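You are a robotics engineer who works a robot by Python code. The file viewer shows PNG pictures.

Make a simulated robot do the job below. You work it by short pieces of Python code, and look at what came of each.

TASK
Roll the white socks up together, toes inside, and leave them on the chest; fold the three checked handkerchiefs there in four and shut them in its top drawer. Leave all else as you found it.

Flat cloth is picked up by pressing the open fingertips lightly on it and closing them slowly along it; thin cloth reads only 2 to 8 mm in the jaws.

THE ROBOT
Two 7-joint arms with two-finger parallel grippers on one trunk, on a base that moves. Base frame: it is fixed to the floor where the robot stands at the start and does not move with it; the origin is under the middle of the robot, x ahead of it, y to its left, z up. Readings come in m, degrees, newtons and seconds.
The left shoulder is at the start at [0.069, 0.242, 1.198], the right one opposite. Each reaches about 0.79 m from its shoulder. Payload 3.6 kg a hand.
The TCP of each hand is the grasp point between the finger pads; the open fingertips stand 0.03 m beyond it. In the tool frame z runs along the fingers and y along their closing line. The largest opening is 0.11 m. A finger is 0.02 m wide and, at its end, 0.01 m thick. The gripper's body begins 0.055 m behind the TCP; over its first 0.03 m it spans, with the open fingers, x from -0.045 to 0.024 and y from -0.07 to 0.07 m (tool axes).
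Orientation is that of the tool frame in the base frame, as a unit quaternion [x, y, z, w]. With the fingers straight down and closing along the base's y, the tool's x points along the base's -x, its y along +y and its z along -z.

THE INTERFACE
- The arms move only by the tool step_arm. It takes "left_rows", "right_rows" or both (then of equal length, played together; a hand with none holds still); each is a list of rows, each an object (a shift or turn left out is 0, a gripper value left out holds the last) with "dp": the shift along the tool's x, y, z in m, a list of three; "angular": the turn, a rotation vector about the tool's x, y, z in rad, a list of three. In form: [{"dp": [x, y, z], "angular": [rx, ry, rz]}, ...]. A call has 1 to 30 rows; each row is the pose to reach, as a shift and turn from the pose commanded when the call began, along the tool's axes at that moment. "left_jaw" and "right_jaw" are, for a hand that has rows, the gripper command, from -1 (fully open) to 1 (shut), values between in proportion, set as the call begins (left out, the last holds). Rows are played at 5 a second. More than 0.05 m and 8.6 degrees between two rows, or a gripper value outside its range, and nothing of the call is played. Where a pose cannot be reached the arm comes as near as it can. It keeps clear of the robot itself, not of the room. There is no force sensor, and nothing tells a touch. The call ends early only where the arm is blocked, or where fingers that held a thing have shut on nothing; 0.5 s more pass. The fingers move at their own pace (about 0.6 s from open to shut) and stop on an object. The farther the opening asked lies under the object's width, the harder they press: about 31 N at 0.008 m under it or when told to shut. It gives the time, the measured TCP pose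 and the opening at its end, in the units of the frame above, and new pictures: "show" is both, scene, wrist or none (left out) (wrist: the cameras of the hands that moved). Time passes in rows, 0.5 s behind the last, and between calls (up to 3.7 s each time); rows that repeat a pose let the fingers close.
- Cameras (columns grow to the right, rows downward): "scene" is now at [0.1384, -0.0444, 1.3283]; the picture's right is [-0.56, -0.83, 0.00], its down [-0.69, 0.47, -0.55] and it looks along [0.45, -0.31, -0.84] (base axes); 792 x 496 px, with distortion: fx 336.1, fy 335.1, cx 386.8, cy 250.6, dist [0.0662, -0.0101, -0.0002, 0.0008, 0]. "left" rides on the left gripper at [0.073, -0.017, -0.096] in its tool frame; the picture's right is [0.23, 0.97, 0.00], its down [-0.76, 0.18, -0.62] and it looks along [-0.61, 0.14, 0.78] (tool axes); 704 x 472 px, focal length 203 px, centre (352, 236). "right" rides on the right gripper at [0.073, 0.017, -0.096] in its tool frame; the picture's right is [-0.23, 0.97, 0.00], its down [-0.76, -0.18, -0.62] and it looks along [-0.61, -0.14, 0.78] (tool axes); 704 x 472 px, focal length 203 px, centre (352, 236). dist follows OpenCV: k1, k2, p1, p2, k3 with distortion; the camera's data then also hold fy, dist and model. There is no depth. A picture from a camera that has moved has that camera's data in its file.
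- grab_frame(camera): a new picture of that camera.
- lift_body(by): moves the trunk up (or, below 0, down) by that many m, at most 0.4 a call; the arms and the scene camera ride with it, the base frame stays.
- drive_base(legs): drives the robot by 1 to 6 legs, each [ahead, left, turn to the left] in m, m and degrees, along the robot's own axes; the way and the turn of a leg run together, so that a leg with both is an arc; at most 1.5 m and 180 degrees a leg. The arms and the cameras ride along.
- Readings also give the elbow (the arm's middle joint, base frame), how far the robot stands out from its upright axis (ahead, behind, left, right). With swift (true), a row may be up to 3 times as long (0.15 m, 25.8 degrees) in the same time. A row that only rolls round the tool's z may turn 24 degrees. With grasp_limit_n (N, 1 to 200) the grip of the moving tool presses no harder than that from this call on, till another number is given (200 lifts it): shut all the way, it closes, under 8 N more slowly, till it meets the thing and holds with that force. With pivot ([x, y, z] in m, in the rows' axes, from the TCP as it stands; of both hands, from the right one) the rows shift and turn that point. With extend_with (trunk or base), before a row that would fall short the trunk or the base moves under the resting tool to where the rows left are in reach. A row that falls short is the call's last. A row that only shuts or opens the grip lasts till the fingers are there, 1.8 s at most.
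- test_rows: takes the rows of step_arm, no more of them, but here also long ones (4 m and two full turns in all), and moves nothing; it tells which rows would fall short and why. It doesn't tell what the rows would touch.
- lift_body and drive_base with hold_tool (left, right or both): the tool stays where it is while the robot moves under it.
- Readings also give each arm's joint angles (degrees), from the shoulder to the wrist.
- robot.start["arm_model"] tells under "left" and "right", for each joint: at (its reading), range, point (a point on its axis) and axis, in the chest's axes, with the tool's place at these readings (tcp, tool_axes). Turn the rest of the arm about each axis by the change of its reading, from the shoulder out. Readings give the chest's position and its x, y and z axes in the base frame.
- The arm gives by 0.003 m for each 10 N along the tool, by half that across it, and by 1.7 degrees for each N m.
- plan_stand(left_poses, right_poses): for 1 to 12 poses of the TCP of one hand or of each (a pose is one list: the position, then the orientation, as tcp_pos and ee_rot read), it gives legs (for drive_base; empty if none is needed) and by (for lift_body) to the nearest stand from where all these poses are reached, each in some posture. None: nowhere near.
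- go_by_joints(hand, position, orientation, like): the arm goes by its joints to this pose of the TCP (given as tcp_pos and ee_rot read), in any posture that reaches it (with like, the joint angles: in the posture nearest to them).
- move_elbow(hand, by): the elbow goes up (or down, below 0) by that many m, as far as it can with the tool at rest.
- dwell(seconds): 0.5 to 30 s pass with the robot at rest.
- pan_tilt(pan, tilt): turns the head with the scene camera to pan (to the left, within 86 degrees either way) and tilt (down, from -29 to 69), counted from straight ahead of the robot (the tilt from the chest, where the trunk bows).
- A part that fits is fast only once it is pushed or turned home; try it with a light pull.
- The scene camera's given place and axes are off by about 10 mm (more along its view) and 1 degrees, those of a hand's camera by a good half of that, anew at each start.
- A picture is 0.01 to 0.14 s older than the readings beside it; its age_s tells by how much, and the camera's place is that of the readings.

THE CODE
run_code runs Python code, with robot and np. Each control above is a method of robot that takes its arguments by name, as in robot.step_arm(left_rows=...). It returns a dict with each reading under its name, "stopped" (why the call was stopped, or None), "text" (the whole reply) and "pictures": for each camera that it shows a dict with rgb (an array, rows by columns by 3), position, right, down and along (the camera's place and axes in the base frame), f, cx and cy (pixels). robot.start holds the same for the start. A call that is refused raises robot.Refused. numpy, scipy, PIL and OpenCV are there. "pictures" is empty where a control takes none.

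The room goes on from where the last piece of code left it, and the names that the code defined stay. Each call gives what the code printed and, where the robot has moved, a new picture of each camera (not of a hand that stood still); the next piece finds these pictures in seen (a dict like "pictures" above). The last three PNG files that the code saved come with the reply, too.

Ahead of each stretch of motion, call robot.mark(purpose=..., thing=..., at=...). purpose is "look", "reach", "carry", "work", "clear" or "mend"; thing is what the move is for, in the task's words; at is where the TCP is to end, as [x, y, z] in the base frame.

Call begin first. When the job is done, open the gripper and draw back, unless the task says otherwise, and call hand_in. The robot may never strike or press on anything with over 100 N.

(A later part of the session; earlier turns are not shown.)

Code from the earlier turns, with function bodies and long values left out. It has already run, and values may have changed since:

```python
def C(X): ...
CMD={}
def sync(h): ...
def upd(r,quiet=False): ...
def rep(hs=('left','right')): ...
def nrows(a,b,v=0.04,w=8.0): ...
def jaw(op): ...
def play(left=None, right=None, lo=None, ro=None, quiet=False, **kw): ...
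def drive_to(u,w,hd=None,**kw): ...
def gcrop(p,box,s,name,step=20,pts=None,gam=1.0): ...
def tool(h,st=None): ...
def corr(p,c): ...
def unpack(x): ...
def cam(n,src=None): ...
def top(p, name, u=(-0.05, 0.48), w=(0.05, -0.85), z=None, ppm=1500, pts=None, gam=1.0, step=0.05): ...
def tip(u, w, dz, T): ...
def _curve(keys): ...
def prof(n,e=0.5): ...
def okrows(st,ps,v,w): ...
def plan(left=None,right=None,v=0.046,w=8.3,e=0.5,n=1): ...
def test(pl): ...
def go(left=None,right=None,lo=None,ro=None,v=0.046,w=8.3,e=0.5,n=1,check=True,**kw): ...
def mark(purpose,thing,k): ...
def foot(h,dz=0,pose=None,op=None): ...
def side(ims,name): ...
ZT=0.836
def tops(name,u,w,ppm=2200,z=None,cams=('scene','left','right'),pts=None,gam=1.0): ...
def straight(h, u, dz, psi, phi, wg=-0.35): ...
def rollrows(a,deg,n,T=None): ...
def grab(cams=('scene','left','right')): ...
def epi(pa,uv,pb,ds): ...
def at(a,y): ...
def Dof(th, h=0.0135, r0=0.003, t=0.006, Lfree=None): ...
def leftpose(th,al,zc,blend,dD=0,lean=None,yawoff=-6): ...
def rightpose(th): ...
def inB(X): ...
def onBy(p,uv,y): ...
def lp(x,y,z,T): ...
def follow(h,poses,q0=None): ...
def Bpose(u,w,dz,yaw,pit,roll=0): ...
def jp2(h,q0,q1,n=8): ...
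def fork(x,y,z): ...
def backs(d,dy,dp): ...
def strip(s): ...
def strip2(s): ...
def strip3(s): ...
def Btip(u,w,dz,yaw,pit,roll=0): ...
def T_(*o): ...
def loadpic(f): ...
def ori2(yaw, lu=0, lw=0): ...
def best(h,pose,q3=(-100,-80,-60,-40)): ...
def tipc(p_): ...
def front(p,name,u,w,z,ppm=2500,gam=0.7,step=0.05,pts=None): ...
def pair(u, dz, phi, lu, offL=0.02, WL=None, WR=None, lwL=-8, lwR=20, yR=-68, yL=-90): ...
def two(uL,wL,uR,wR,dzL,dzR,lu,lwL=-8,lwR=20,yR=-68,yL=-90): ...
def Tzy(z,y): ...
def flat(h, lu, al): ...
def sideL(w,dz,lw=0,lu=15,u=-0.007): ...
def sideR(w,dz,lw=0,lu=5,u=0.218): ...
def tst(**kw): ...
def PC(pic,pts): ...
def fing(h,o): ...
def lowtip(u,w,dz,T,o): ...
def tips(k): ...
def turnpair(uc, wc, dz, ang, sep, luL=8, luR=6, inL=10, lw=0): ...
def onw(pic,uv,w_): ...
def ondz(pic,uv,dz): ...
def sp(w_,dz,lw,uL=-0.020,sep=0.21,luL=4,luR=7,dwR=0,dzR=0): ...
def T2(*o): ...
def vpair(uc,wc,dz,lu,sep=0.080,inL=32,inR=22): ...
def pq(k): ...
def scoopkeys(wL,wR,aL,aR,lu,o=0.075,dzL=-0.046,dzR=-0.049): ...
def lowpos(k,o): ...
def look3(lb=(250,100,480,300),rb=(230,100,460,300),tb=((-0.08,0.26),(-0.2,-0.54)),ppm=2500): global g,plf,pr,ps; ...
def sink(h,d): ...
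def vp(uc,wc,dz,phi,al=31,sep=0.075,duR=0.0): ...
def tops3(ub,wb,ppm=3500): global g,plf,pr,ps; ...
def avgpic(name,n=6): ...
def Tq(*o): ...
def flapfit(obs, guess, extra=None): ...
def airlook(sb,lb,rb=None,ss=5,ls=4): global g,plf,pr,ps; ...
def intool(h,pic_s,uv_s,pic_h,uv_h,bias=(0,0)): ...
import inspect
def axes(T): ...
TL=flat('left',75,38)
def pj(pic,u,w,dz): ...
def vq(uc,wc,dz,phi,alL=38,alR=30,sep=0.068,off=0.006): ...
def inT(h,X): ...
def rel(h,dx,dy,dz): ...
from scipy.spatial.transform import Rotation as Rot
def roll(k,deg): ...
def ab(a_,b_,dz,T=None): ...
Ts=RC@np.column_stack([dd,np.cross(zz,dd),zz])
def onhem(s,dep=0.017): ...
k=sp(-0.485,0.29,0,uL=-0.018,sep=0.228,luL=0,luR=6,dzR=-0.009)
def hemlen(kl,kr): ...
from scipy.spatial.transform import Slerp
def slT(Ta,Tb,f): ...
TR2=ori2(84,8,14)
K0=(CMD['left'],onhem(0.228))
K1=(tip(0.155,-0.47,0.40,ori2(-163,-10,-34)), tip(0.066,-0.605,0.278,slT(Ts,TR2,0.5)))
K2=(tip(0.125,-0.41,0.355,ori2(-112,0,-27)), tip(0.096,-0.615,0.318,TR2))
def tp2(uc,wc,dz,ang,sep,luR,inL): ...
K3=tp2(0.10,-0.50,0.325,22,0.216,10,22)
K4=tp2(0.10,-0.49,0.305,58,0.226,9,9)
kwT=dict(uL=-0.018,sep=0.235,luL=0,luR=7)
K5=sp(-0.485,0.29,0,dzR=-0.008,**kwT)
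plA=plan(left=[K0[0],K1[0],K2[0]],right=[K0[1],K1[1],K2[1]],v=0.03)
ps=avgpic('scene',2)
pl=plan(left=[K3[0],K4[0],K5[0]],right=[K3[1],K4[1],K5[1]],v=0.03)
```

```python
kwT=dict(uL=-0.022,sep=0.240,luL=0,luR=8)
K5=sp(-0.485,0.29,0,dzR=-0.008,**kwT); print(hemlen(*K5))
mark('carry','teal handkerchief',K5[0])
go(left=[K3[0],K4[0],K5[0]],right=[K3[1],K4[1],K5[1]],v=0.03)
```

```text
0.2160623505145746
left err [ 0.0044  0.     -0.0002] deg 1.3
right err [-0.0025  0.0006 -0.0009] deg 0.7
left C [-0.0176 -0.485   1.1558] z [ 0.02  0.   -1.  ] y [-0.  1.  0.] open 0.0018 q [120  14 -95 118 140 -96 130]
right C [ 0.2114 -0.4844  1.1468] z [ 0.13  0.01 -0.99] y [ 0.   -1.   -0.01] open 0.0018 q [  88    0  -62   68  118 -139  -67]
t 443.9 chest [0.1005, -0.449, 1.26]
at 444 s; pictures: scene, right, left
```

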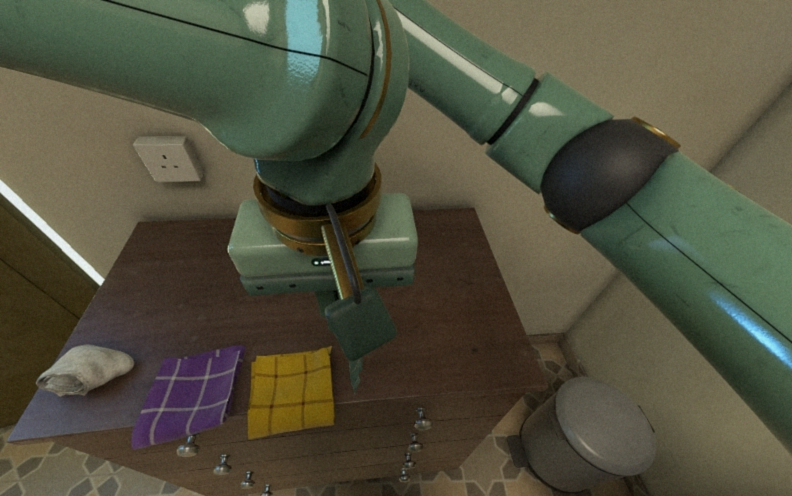

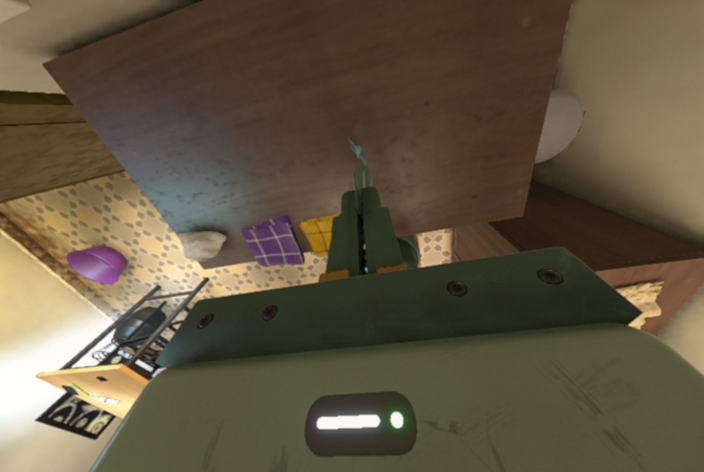

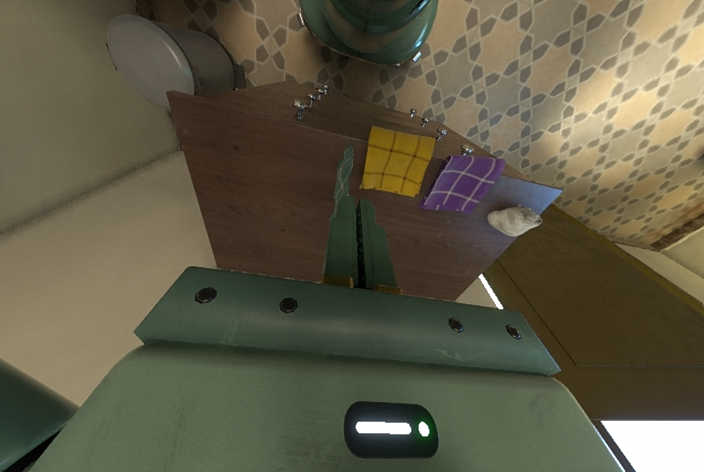

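```python
ps=avgpic('scene',2); plf=avgpic('left',2); pr=avgpic('right',2)
gcrop(plf,(280,0,440,260),3.8,'l.png',gam=0.6,step=20); gcrop(pr,(280,0,440,260),3.8,'r.png',gam=0.6,step=20)
B=-0.50
def spT(w_,dz,lw,dwR=0):
    a_=np.radians(lw)
    return sp(w_,dz,lw,dzR=-0.008*np.cos(a_),dwR=dwR+0.008*np.sin(a_),**kwT)
lay=[spT(B,0.262,-5),spT(B-0.035,0.222,-12),spT(B-0.10,0.17,-20),spT(B-0.175,0.125,-27),spT(B-0.225,0.10,-30)]
back=[spT(B-0.18,0.088,-30),spT(B-0.13,0.064,-33),spT(B-0.088,0.028,-36),spT(B-0.055,0.032,-36)]
print(tst(left=[k[0] for k in lay],right=[k[1] for k in lay],v=0.025))
print(tst(left=[k[0] for k in lay+back],right=[k[1] for k in lay+back],v=0.04))
```

```text
every row is in reach
every row is in reach
at 445 s; pictures: scene, l.png, r.png
```

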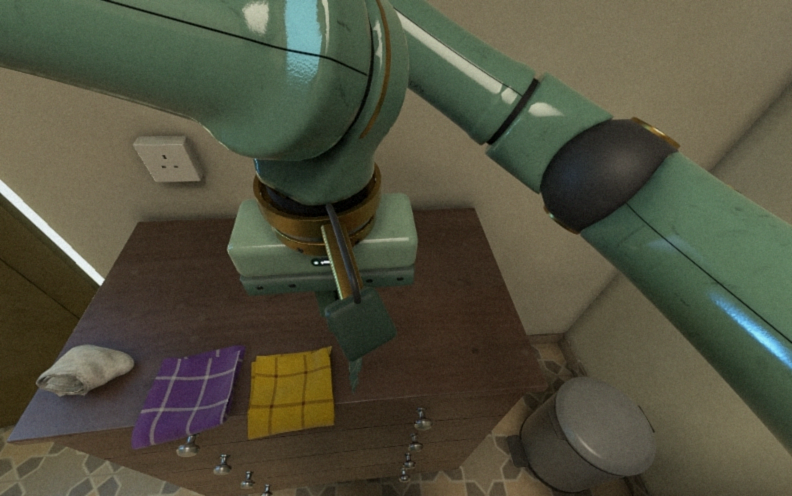

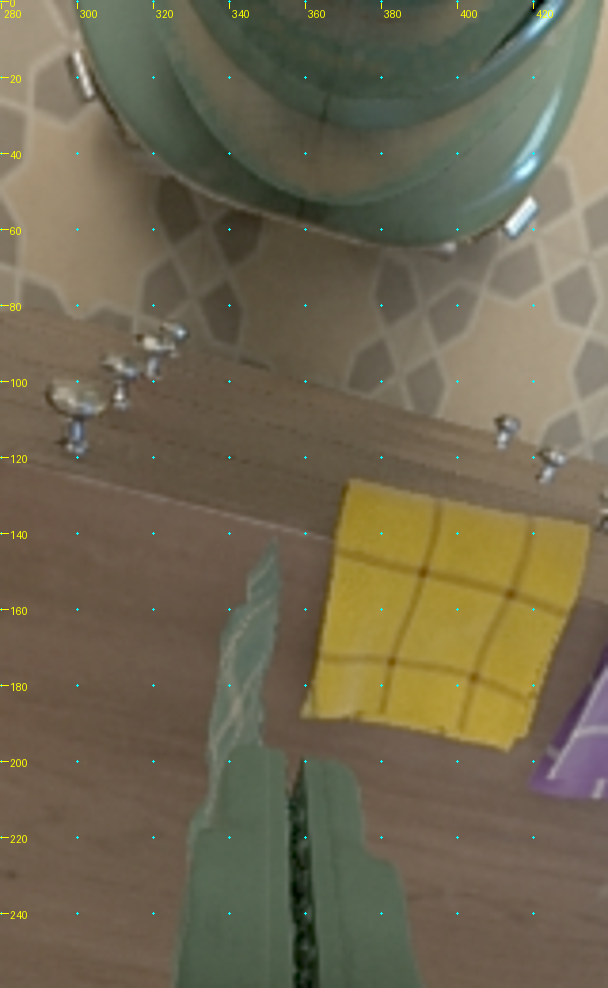

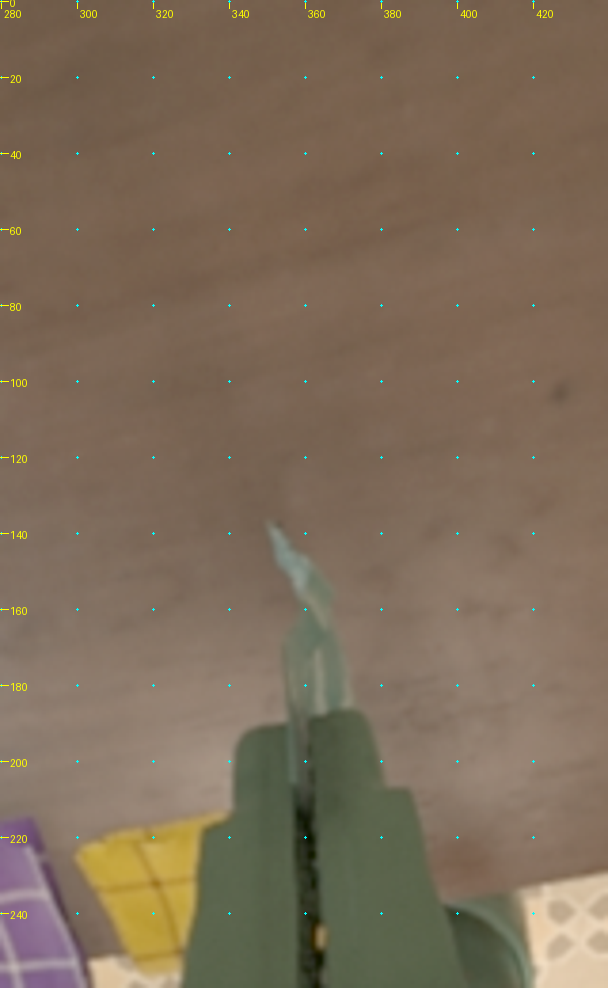

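```python
gcrop(ps,(330,340,385,410),12,'s.png',gam=0.6,step=10)
print(onw(plf,(352,141),-0.48), onw(pr,(350,136),-0.48))
print(Tq((ps,(354.5,393)),(plf,(352,141))))
print(ondz(plf,(352,141),0.055), ondz(pr,(350,136),0.055))
```

```text
[ 0.0174 -0.48   -0.017 ] [ 0.2507 -0.48    0.1954]
(array([ 0.016, -0.481, -0.011]), array([0.6, 0.5]))
[-0.001  -0.4838  0.055 ] [ 0.2393 -0.4708  0.055 ]
at 445 s; pictures: s.png
```

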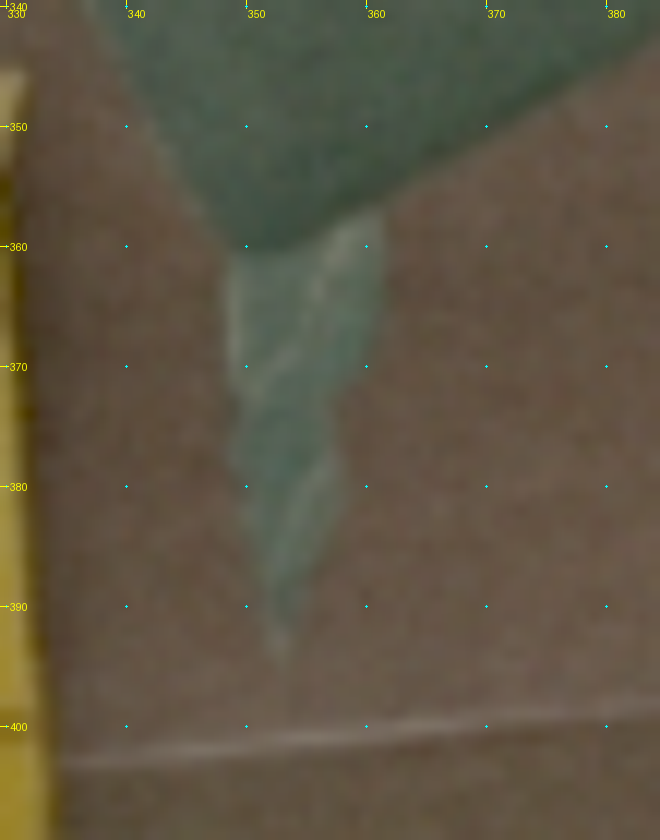

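```python
kwT=dict(uL=-0.033,sep=0.229,luL=-5,luR=5); offR=0.013
def spT(w_,dz,lw,dwR=0,**kw):
    a_=np.radians(lw); k=dict(kwT); k.update(kw)
    return sp(w_,dz,lw,dzR=-offR*np.cos(a_),dwR=dwR+offR*np.sin(a_),**k)
k=spT(B+0.003,0.268,-4); print(hemlen(*k),tst(left=[k[0]],right=[k[1]],v=0.012))
mark('work','teal handkerchief: first fold',k[0])
go(left=[k[0]],right=[k[1]],v=0.012)
```

```text
0.2048556017501907 every row is in reach
left err [ 0.0009 -0.0013  0.0002] deg 0.5
right err [-0.0008 -0.0004 -0.0008] deg 0.3
left C [-0.0295 -0.4962  1.134 ] z [-0.08 -0.07 -0.99] y [-0.01  1.   -0.06] open 0.0018 q [114  15 -95 119 138 -92 128]
right C [ 0.1926 -0.4963  1.12  ] z [ 0.09 -0.07 -0.99] y [-0.   -1.    0.07] open 0.0018 q [  87    3  -67   72  123 -141  -62]
t 445.9 chest [0.1003, -0.4492, 1.26]
at 446 s; pictures: scene, right, left
```

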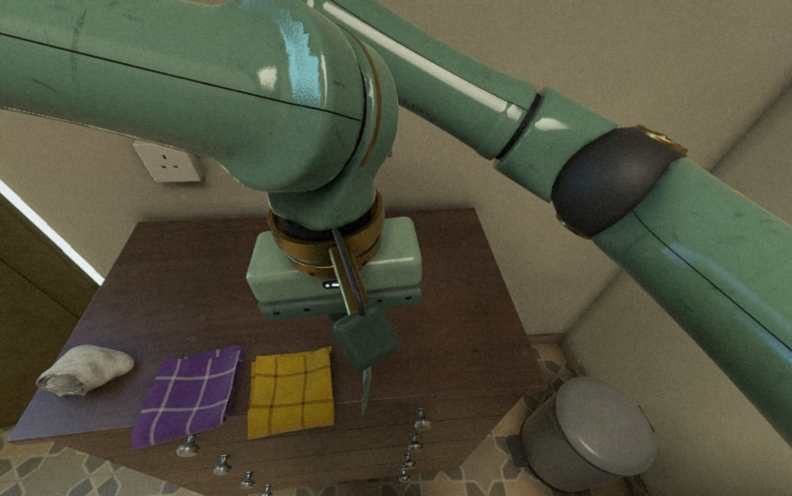

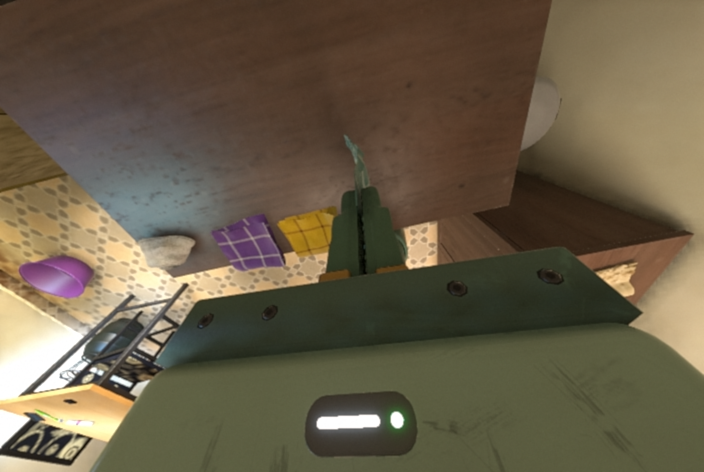

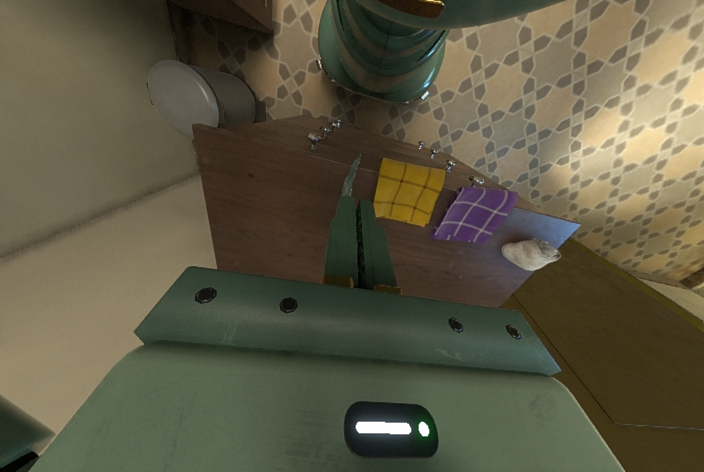

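```python
ps=avgpic('scene',2); plf=avgpic('left',2); pr=avgpic('right',2)
gcrop(plf,(310,100,400,230),7,'l.png',gam=0.6,step=10); gcrop(pr,(320,100,410,230),7,'r.png',gam=0.6,step=10)
```

```text
at 446 s; pictures: l.png, r.png
```

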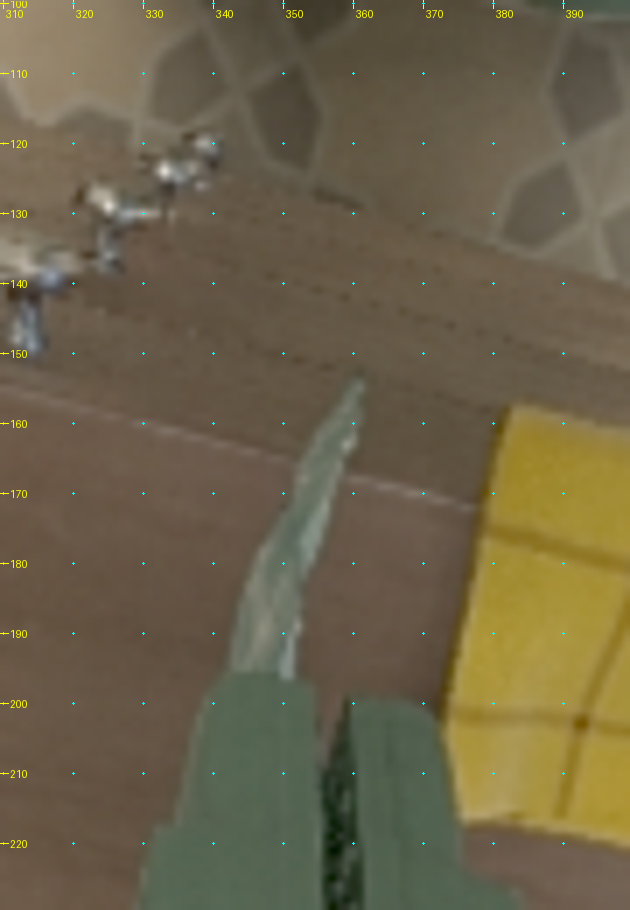

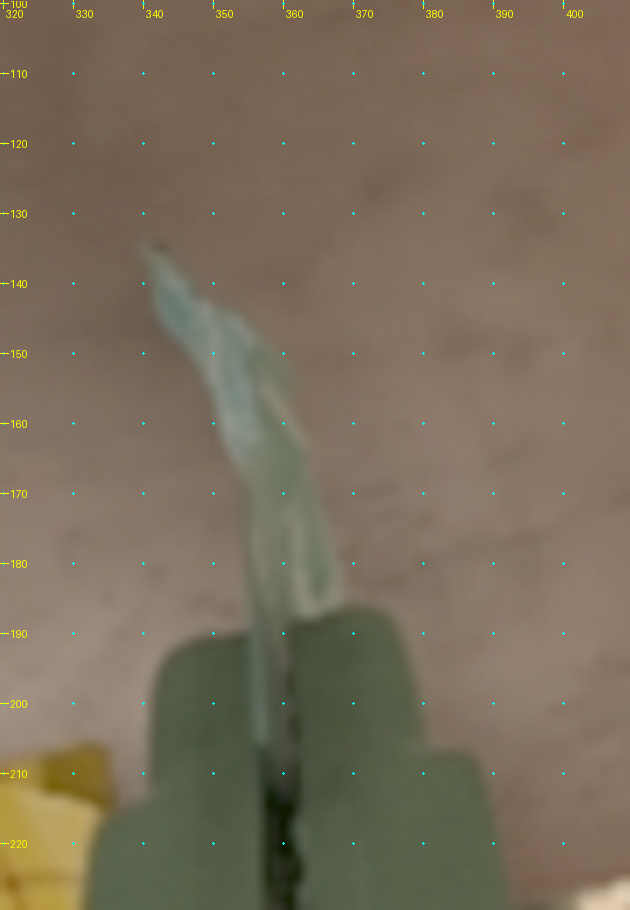

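```python
print(ondz(plf,(361,153),0.03), ondz(pr,(340,134.5),0.03))
lay=[spT(B-0.035,0.222,-12),spT(B-0.10,0.17,-20),spT(B-0.175,0.125,-27),spT(B-0.225,0.10,-30)]
print(tst(left=[k[0] for k in lay],right=[k[1] for k in lay],v=0.025))
```

```text
[-0.0246 -0.4943  0.03  ] [ 0.2153 -0.4878  0.03  ]
every row is in reach
at 446 s; pictures: scene
```

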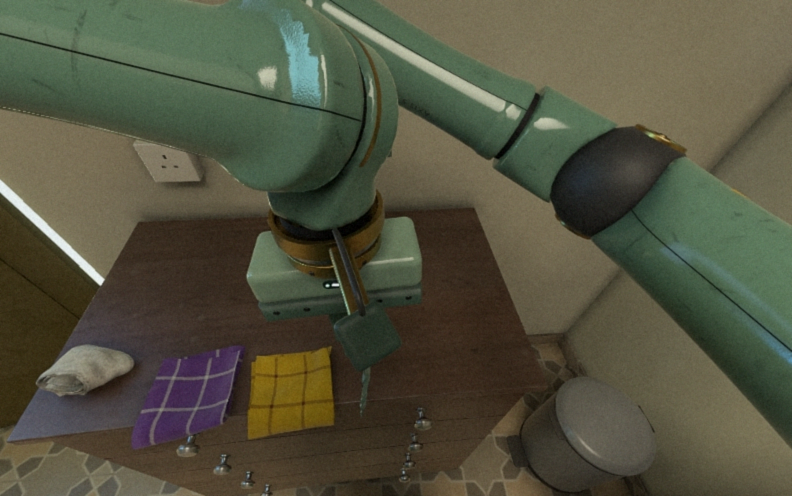

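```python
mark('work','teal handkerchief: first fold',lay[-1][0])
go(left=[k[0] for k in lay],right=[k[1] for k in lay],v=0.025)
ps=avgpic('scene',3); plf=avgpic('left',3); pr=avgpic('right',3)
top(ps,'t1.png',(-0.08,0.26),(-0.44,-0.78),ZT,2500,gam=0.7)
top(plf,'l.png',(-0.08,0.26),(-0.44,-0.78),ZT,2500,gam=0.7)
top(pr,'r.png',(-0.08,0.26),(-0.44,-0.78),ZT,2500,gam=0.7)
```

```text
left err [ 0.0009 -0.0007 -0.0008] deg 0.5
right err [-0.0009 -0.0011 -0.0008] deg 0.2
left C [-0.0299 -0.7107  0.9611] z [-0.07 -0.49 -0.87] y [-0.05  0.87 -0.49] open 0.0018 q [ 78 -10 -99  89  89 -64 120]
right C [ 0.1929 -0.7176  0.9498] z [ 0.08 -0.5  -0.86] y [-0.05 -0.87  0.5 ] open 0.0018 q [  71   26  -80   82  100 -139  -73]
t 449.8 chest [0.1003, -0.4492, 1.2596]
at 450 s; pictures: scene, right, left, t1.png, l.png, r.png
```

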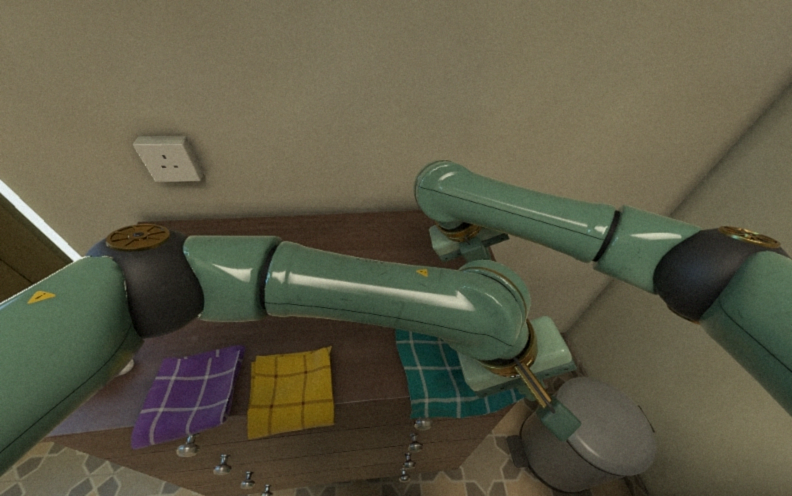

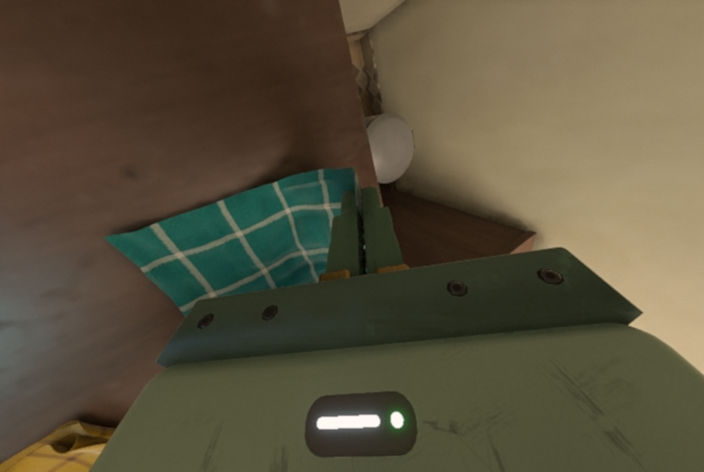

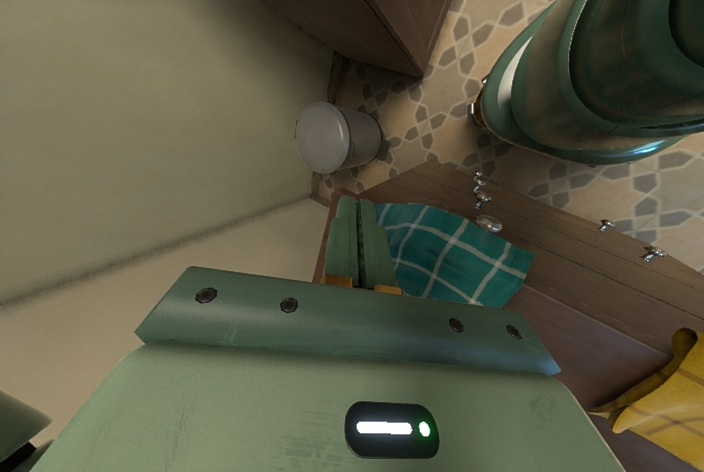

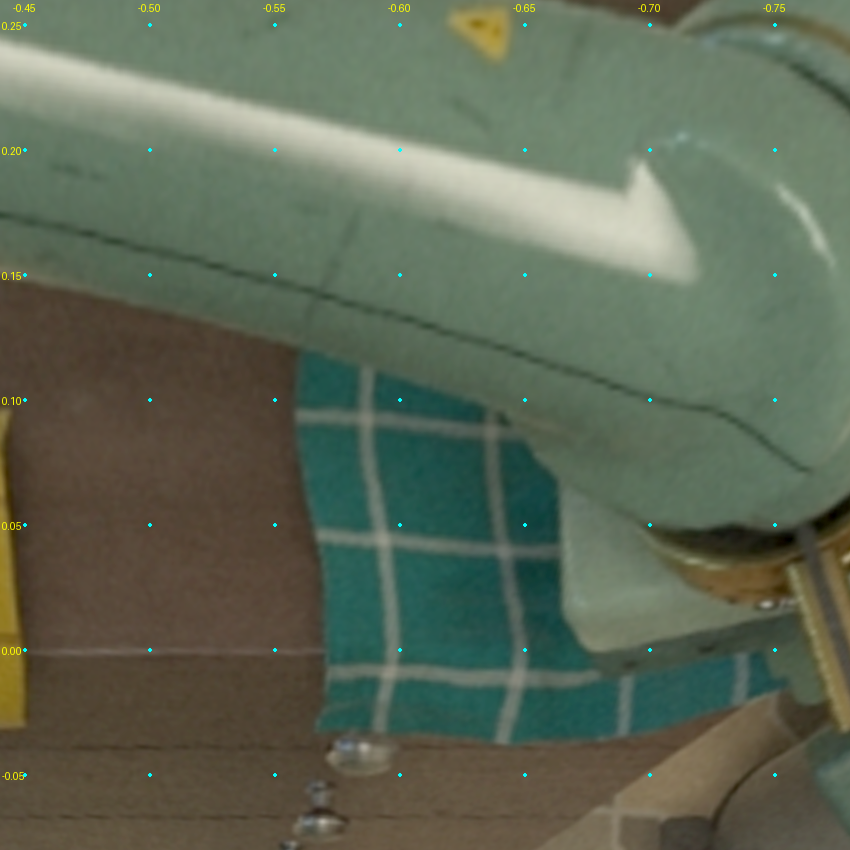

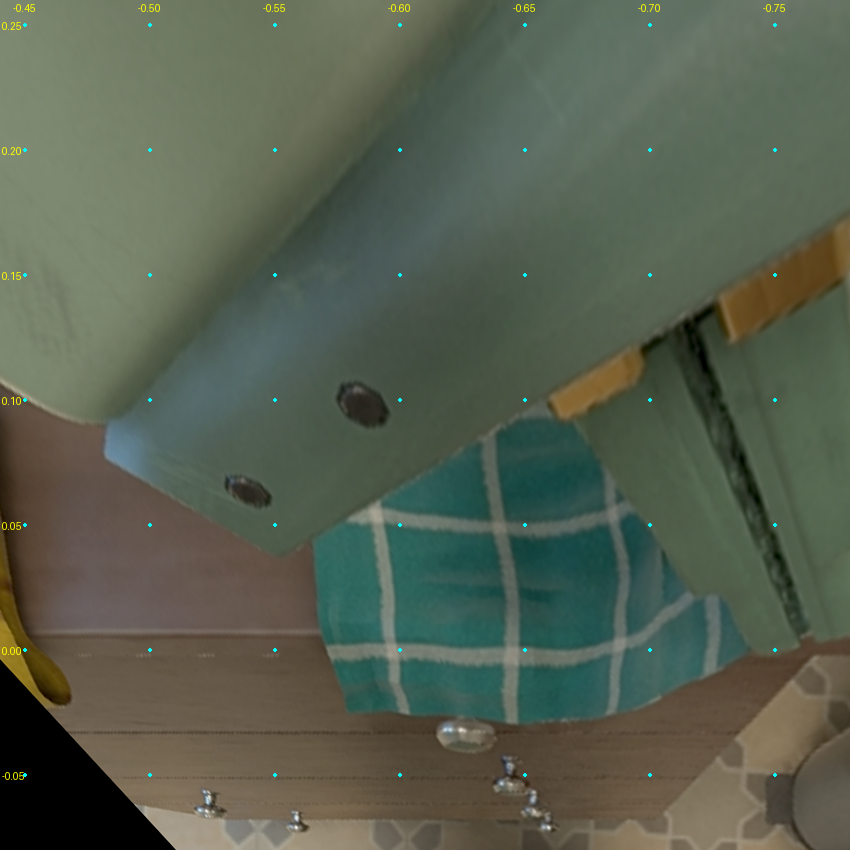

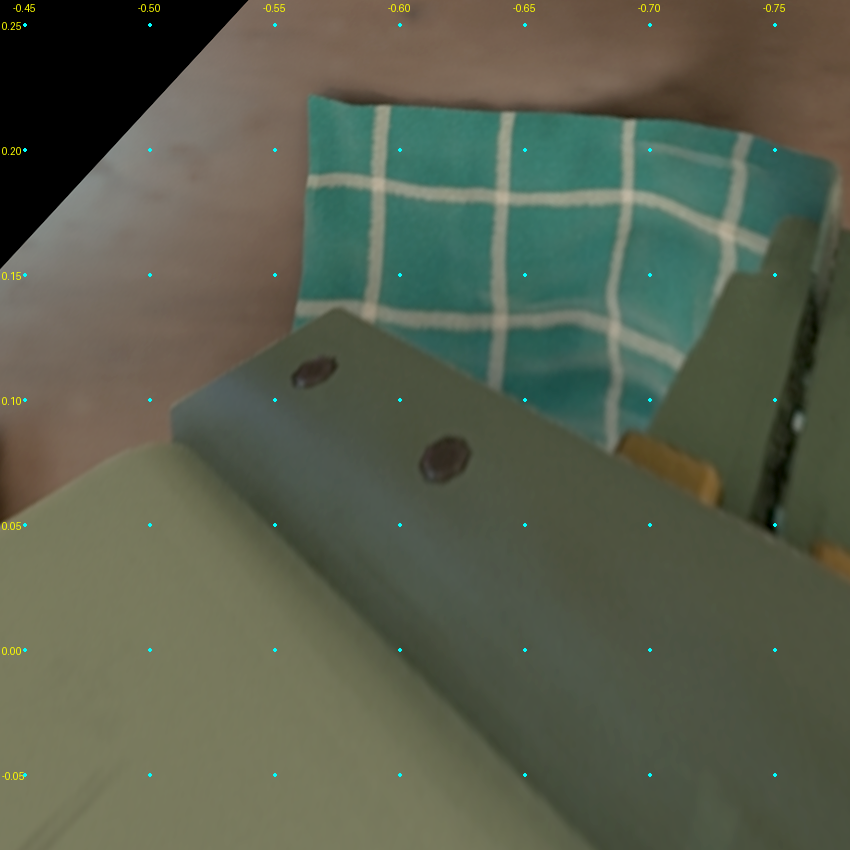

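```python
kwF=dict(uL=-0.031,sep=0.229,luL=-4,luR=6)
back=[sp(-0.68,0.088,-30,dwR=-0.007,dzR=-0.008,**kwF),sp(-0.632,0.064,-33,dwR=-0.007,dzR=-0.005,**kwF),sp(-0.608,0.042,-35,dwR=-0.006,dzR=-0.002,**kwF),sp(-0.597,0.028,-36,dwR=-0.005,**kwF)]
print(tst(left=[k[0] for k in back],right=[k[1] for k in back],v=0.02))
mark('work','teal handkerchief: first fold',back[-1][0])
go(left=[k[0] for k in back],right=[k[1] for k in back],v=0.02)
ps=avgpic('scene',3); plf=avgpic('left',3); pr=avgpic('right',3)
top(ps,'t1.png',(-0.08,0.26),(-0.44,-0.78),ZT+0.005,2500,gam=0.7)
gcrop(plf,(260,120,460,290),5,'l.png',gam=0.6,step=20); gcrop(pr,(280,110,480,280),5,'r.png',gam=0.6,step=20)
```

```text
every row is in reach
left err [ 0.0005  0.0003 -0.0005] deg 0.4
right err [-0.0001 -0.     -0.0003] deg 0.3
left C [-0.0288 -0.579   0.8877] z [-0.06 -0.58 -0.81] y [-0.04  0.81 -0.58] open 0.0018 q [  67   17 -103  108   70  -51  112]
right C [ 0.1953 -0.5844  0.8878] z [ 0.09 -0.59 -0.81] y [-0.06 -0.81  0.58] open 0.0018 q [  68   -3  -86   50   88 -131  -75]
t 452.3 chest [0.1006, -0.4486, 1.2596]
at 452 s; pictures: scene, right, left, t1.png, l.png, r.png
```

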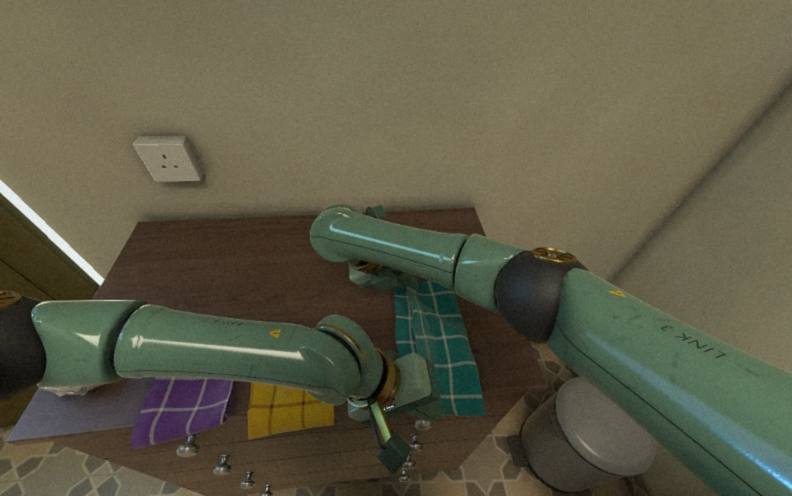

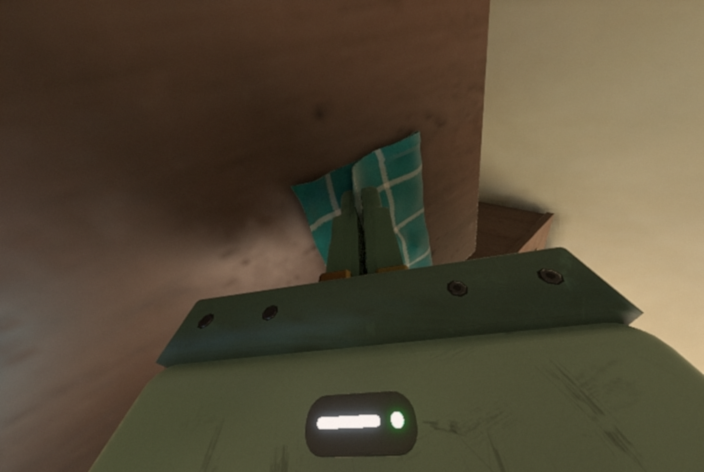

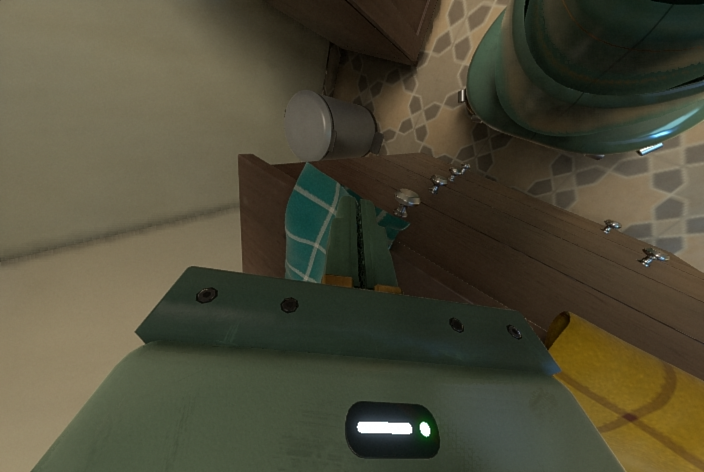

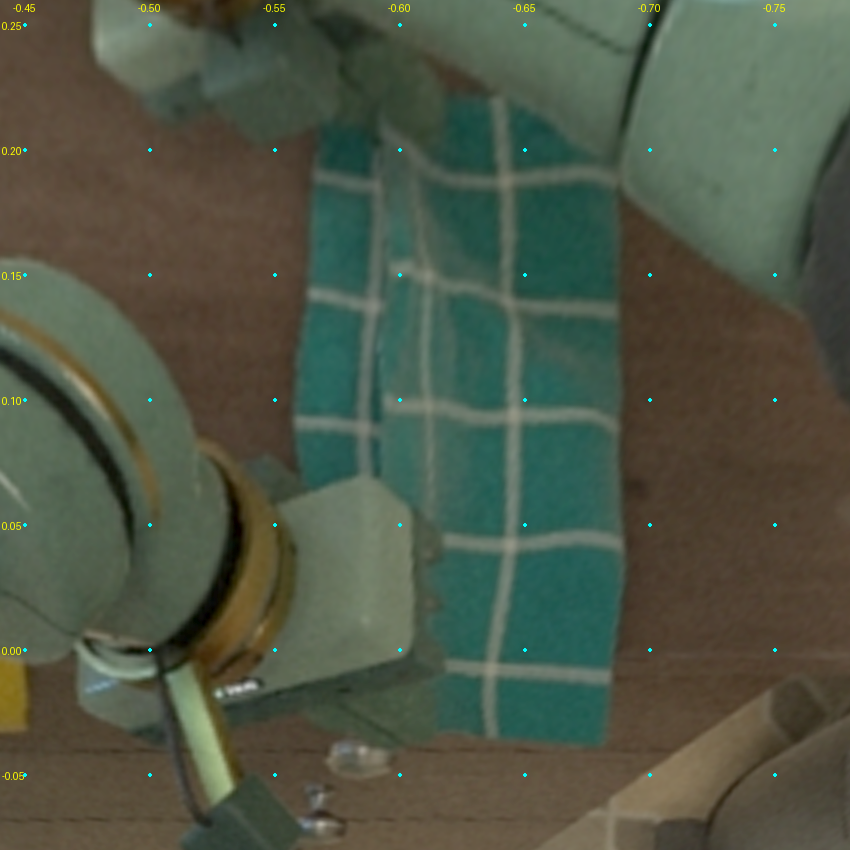

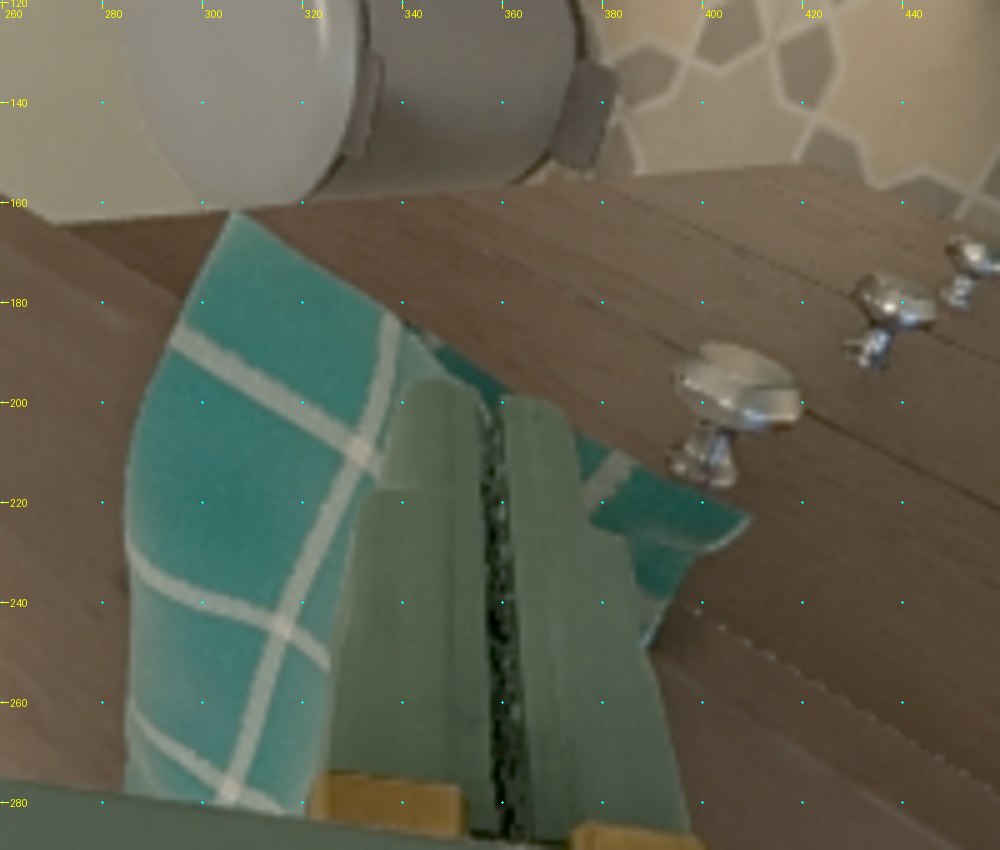

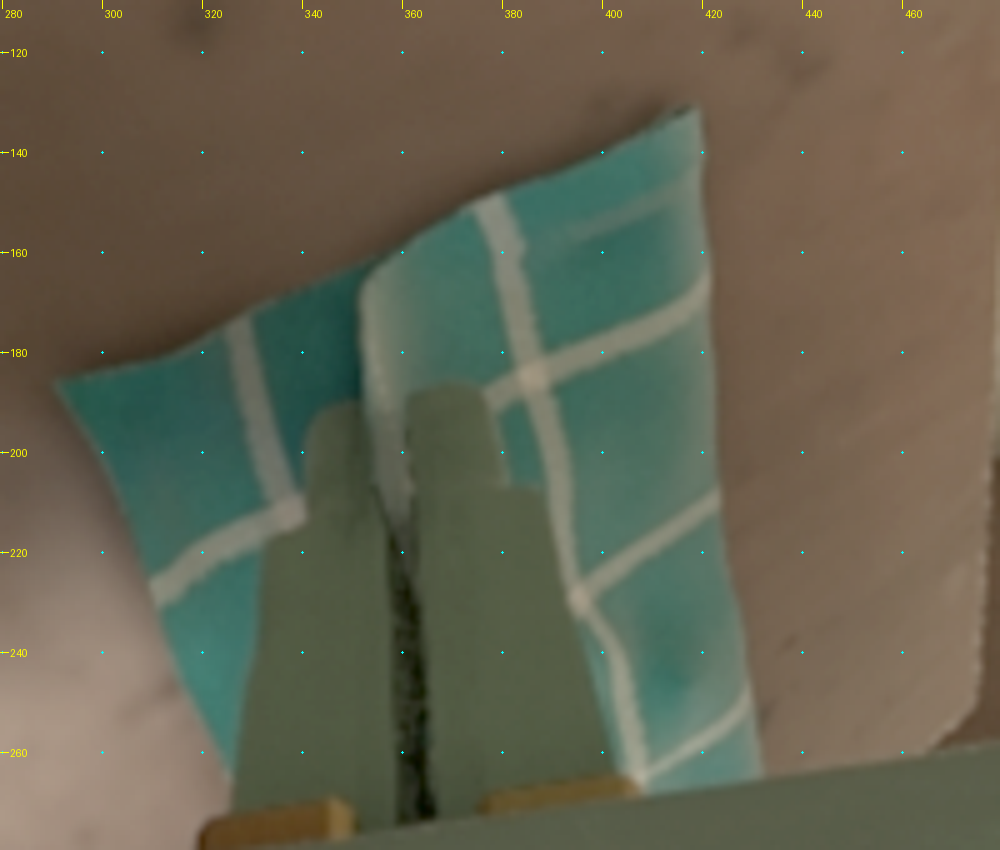

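```python
k1=sp(-0.592,0.024,-36,dwR=0.0,**kwF)
k2=(sp(-0.563,0.027,-36,**kwF)[0], sp(-0.553,0.027,-29,**kwF)[1])
k3=(sp(-0.545,0.07,-30,**kwF)[0], sp(-0.543,0.07,-18,**kwF)[1])
t=tst(left=[k1[0],k2[0],k3[0]],right=[k1[1],k2[1],k3[1]],v=0.02); print(t)
assert t.startswith('every')
go(left=[k1[0]],right=[k1[1]],v=0.012)
mark('clear','teal handkerchief',k3[0])
pl=plan(left=[k2[0],k3[0]],right=[k2[1],k3[1]],v=0.018)
play([k1[0]]*2+pl['left'],[k1[1]]*2+pl['right'],lo=0.018,ro=0.018)
ps=avgpic('scene',3); plf=avgpic('left',3); pr=avgpic('right',3)
top(ps,'t1.png',(-0.08,0.26),(-0.44,-0.78),ZT+0.005,2500,gam=0.7)
gcrop(plf,(260,120,420,290),5.5,'l.png',gam=0.6,step=10); gcrop(pr,(300,100,500,280),5,'r.png',gam=0.6,step=20)
```

```text
every row is in reach
left err [ 0.0003 -0.0008 -0.0002] deg 0.4
right err [ 0.0001 -0.0009 -0.0003] deg 0.3
left C [-0.029  -0.5752  0.884 ] z [-0.06 -0.58 -0.81] y [-0.04  0.81 -0.58] open 0.0018 q [  67   18 -103  108   70  -50  111]
right C [ 0.1956 -0.5752  0.8838] z [ 0.09 -0.59 -0.81] y [-0.06 -0.81  0.58] open 0.0018 q [  68   -6  -86   47   87 -129  -77]
t 453.0 chest [0.1005, -0.4489, 1.2596]
left err [ 0.0003 -0.0002 -0.0007] deg 0.3
right err [-0.0002 -0.0009 -0.0002] deg 0.3
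left C [-0.0289 -0.5302  0.9312] z [-0.06 -0.5  -0.86] y [-0.04  0.87 -0.5 ] open 0.0178 q [  76   24 -103  119   78  -59  117]
right C [ 0.1948 -0.5347  0.9342] z [ 0.1  -0.31 -0.95] y [-0.04 -0.95  0.3 ] open 0.0178 q [  70    1  -77   64   93 -127  -75]
t 455.3 chest [0.1006, -0.4489, 1.2596]
at 455 s; pictures: scene, right, left, t1.png, l.png, r.png
```

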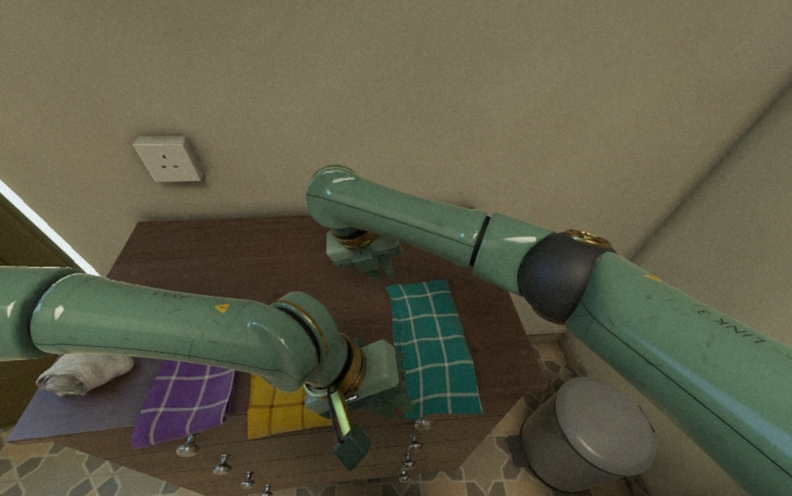

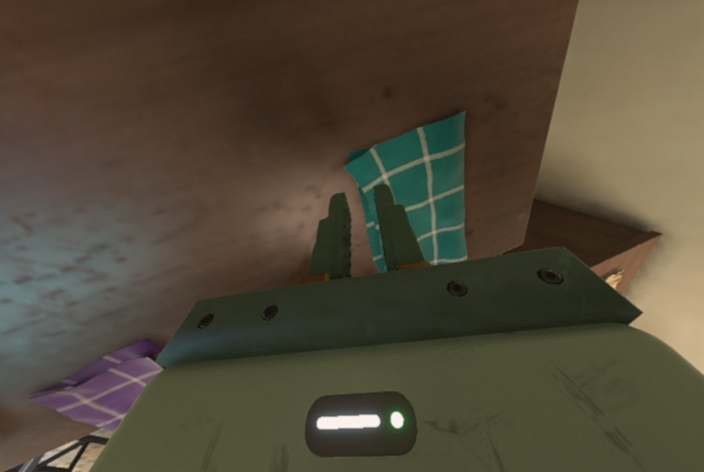

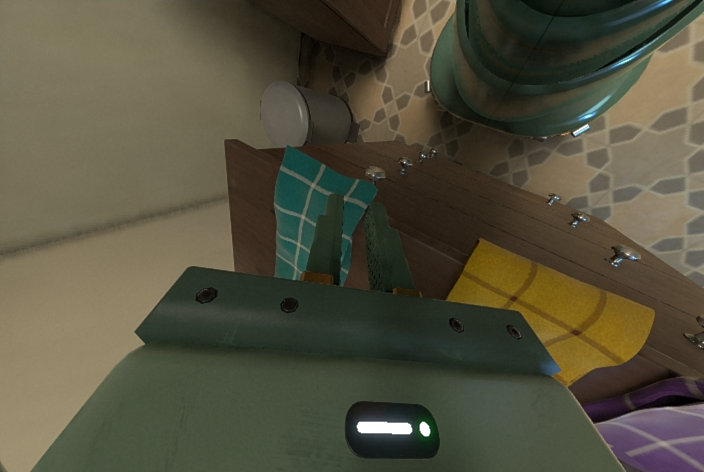

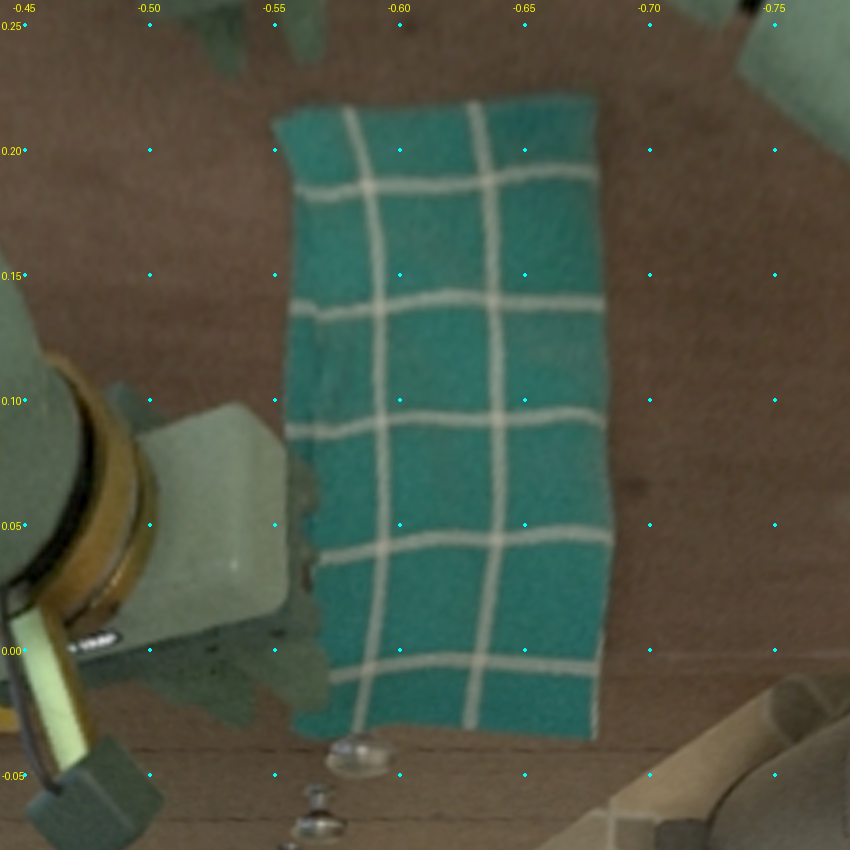

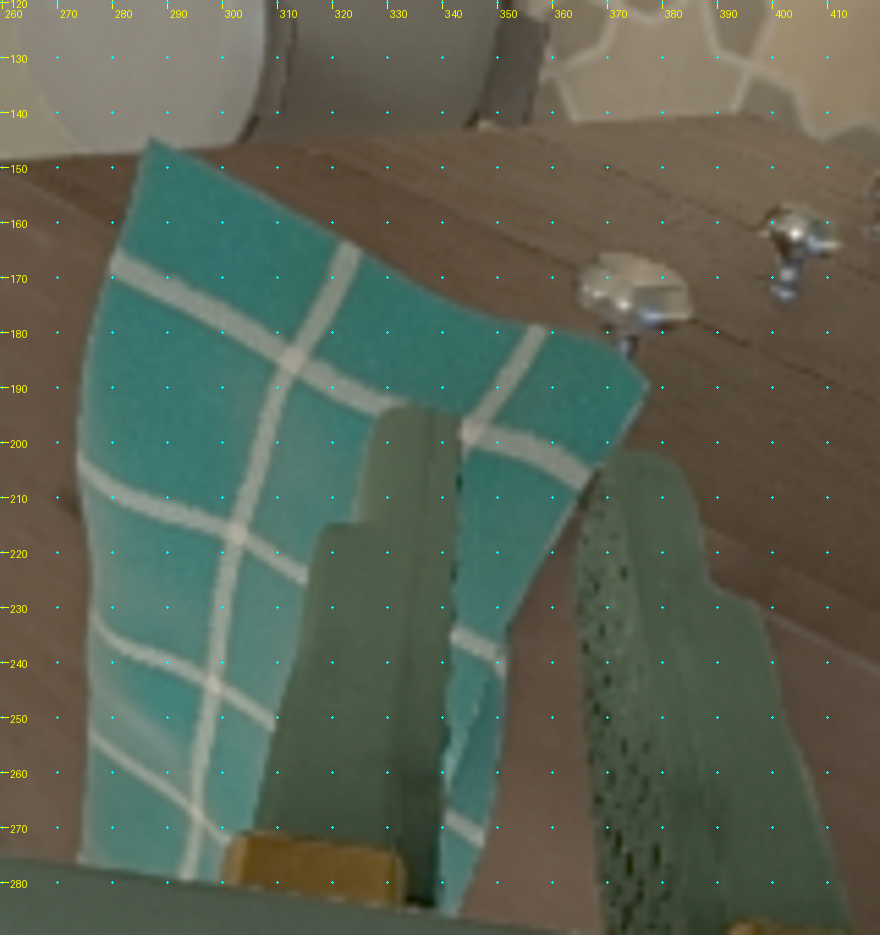

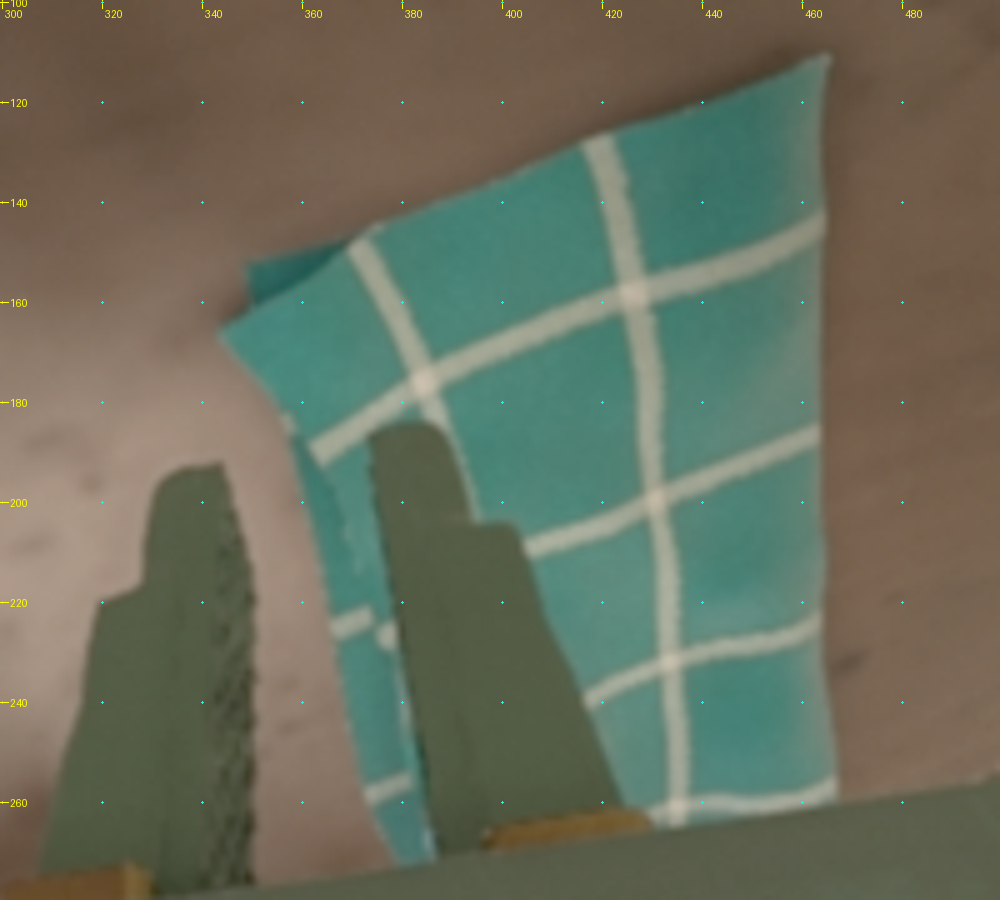

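```python
plf0=plf
d,dt=drive_to(-0.329,-0.592)
print(d,dt)
mark('reach','teal handkerchief: near corners',lowtip(-0.052,-0.56,-0.046,TL,0.075))
r=robot.drive_base(legs=[[d[0],d[1],0]]); upd(r); sync('left'); sync('right'); print(r['stopped']); rep()
ps=avgpic('scene',4); plf=avgpic('left',4)
gcrop(plf,(330,150,510,290),6,'l.png',gam=0.6,step=10)
top(ps,'t1.png',(-0.1,0.46),(-0.05,-0.85),ZT,1400,gam=0.8)
```

```text
[ 0.0018 -0.0981  0.    ] -0.09370484019723226
left C [-0.027  -0.6288  0.9309] z [-0.06 -0.5  -0.86] y [-0.04  0.87 -0.5 ] open 0.0178 q [  76   24 -103  119   78  -59  117]
right C [ 0.1972 -0.6331  0.934 ] z [ 0.1  -0.31 -0.95] y [-0.04 -0.95  0.31] open 0.0178 q [  70    1  -77   64   93 -127  -75]
t 457.0 chest [0.0775, -0.5435, 1.2597]
None
left C [-0.027  -0.6288  0.9309] z [-0.06 -0.5  -0.86] y [-0.04  0.87 -0.5 ] open 0.0178 q [  76   24 -103  119   78  -59  117]
right C [ 0.1972 -0.6331  0.934 ] z [ 0.1  -0.31 -0.95] y [-0.04 -0.95  0.31] open 0.0178 q [  70    1  -77   64   93 -127  -75]
t 457.0 chest [0.0775, -0.5435, 1.2597]
at 457 s; pictures: scene, right, left, l.png, t1.png
```

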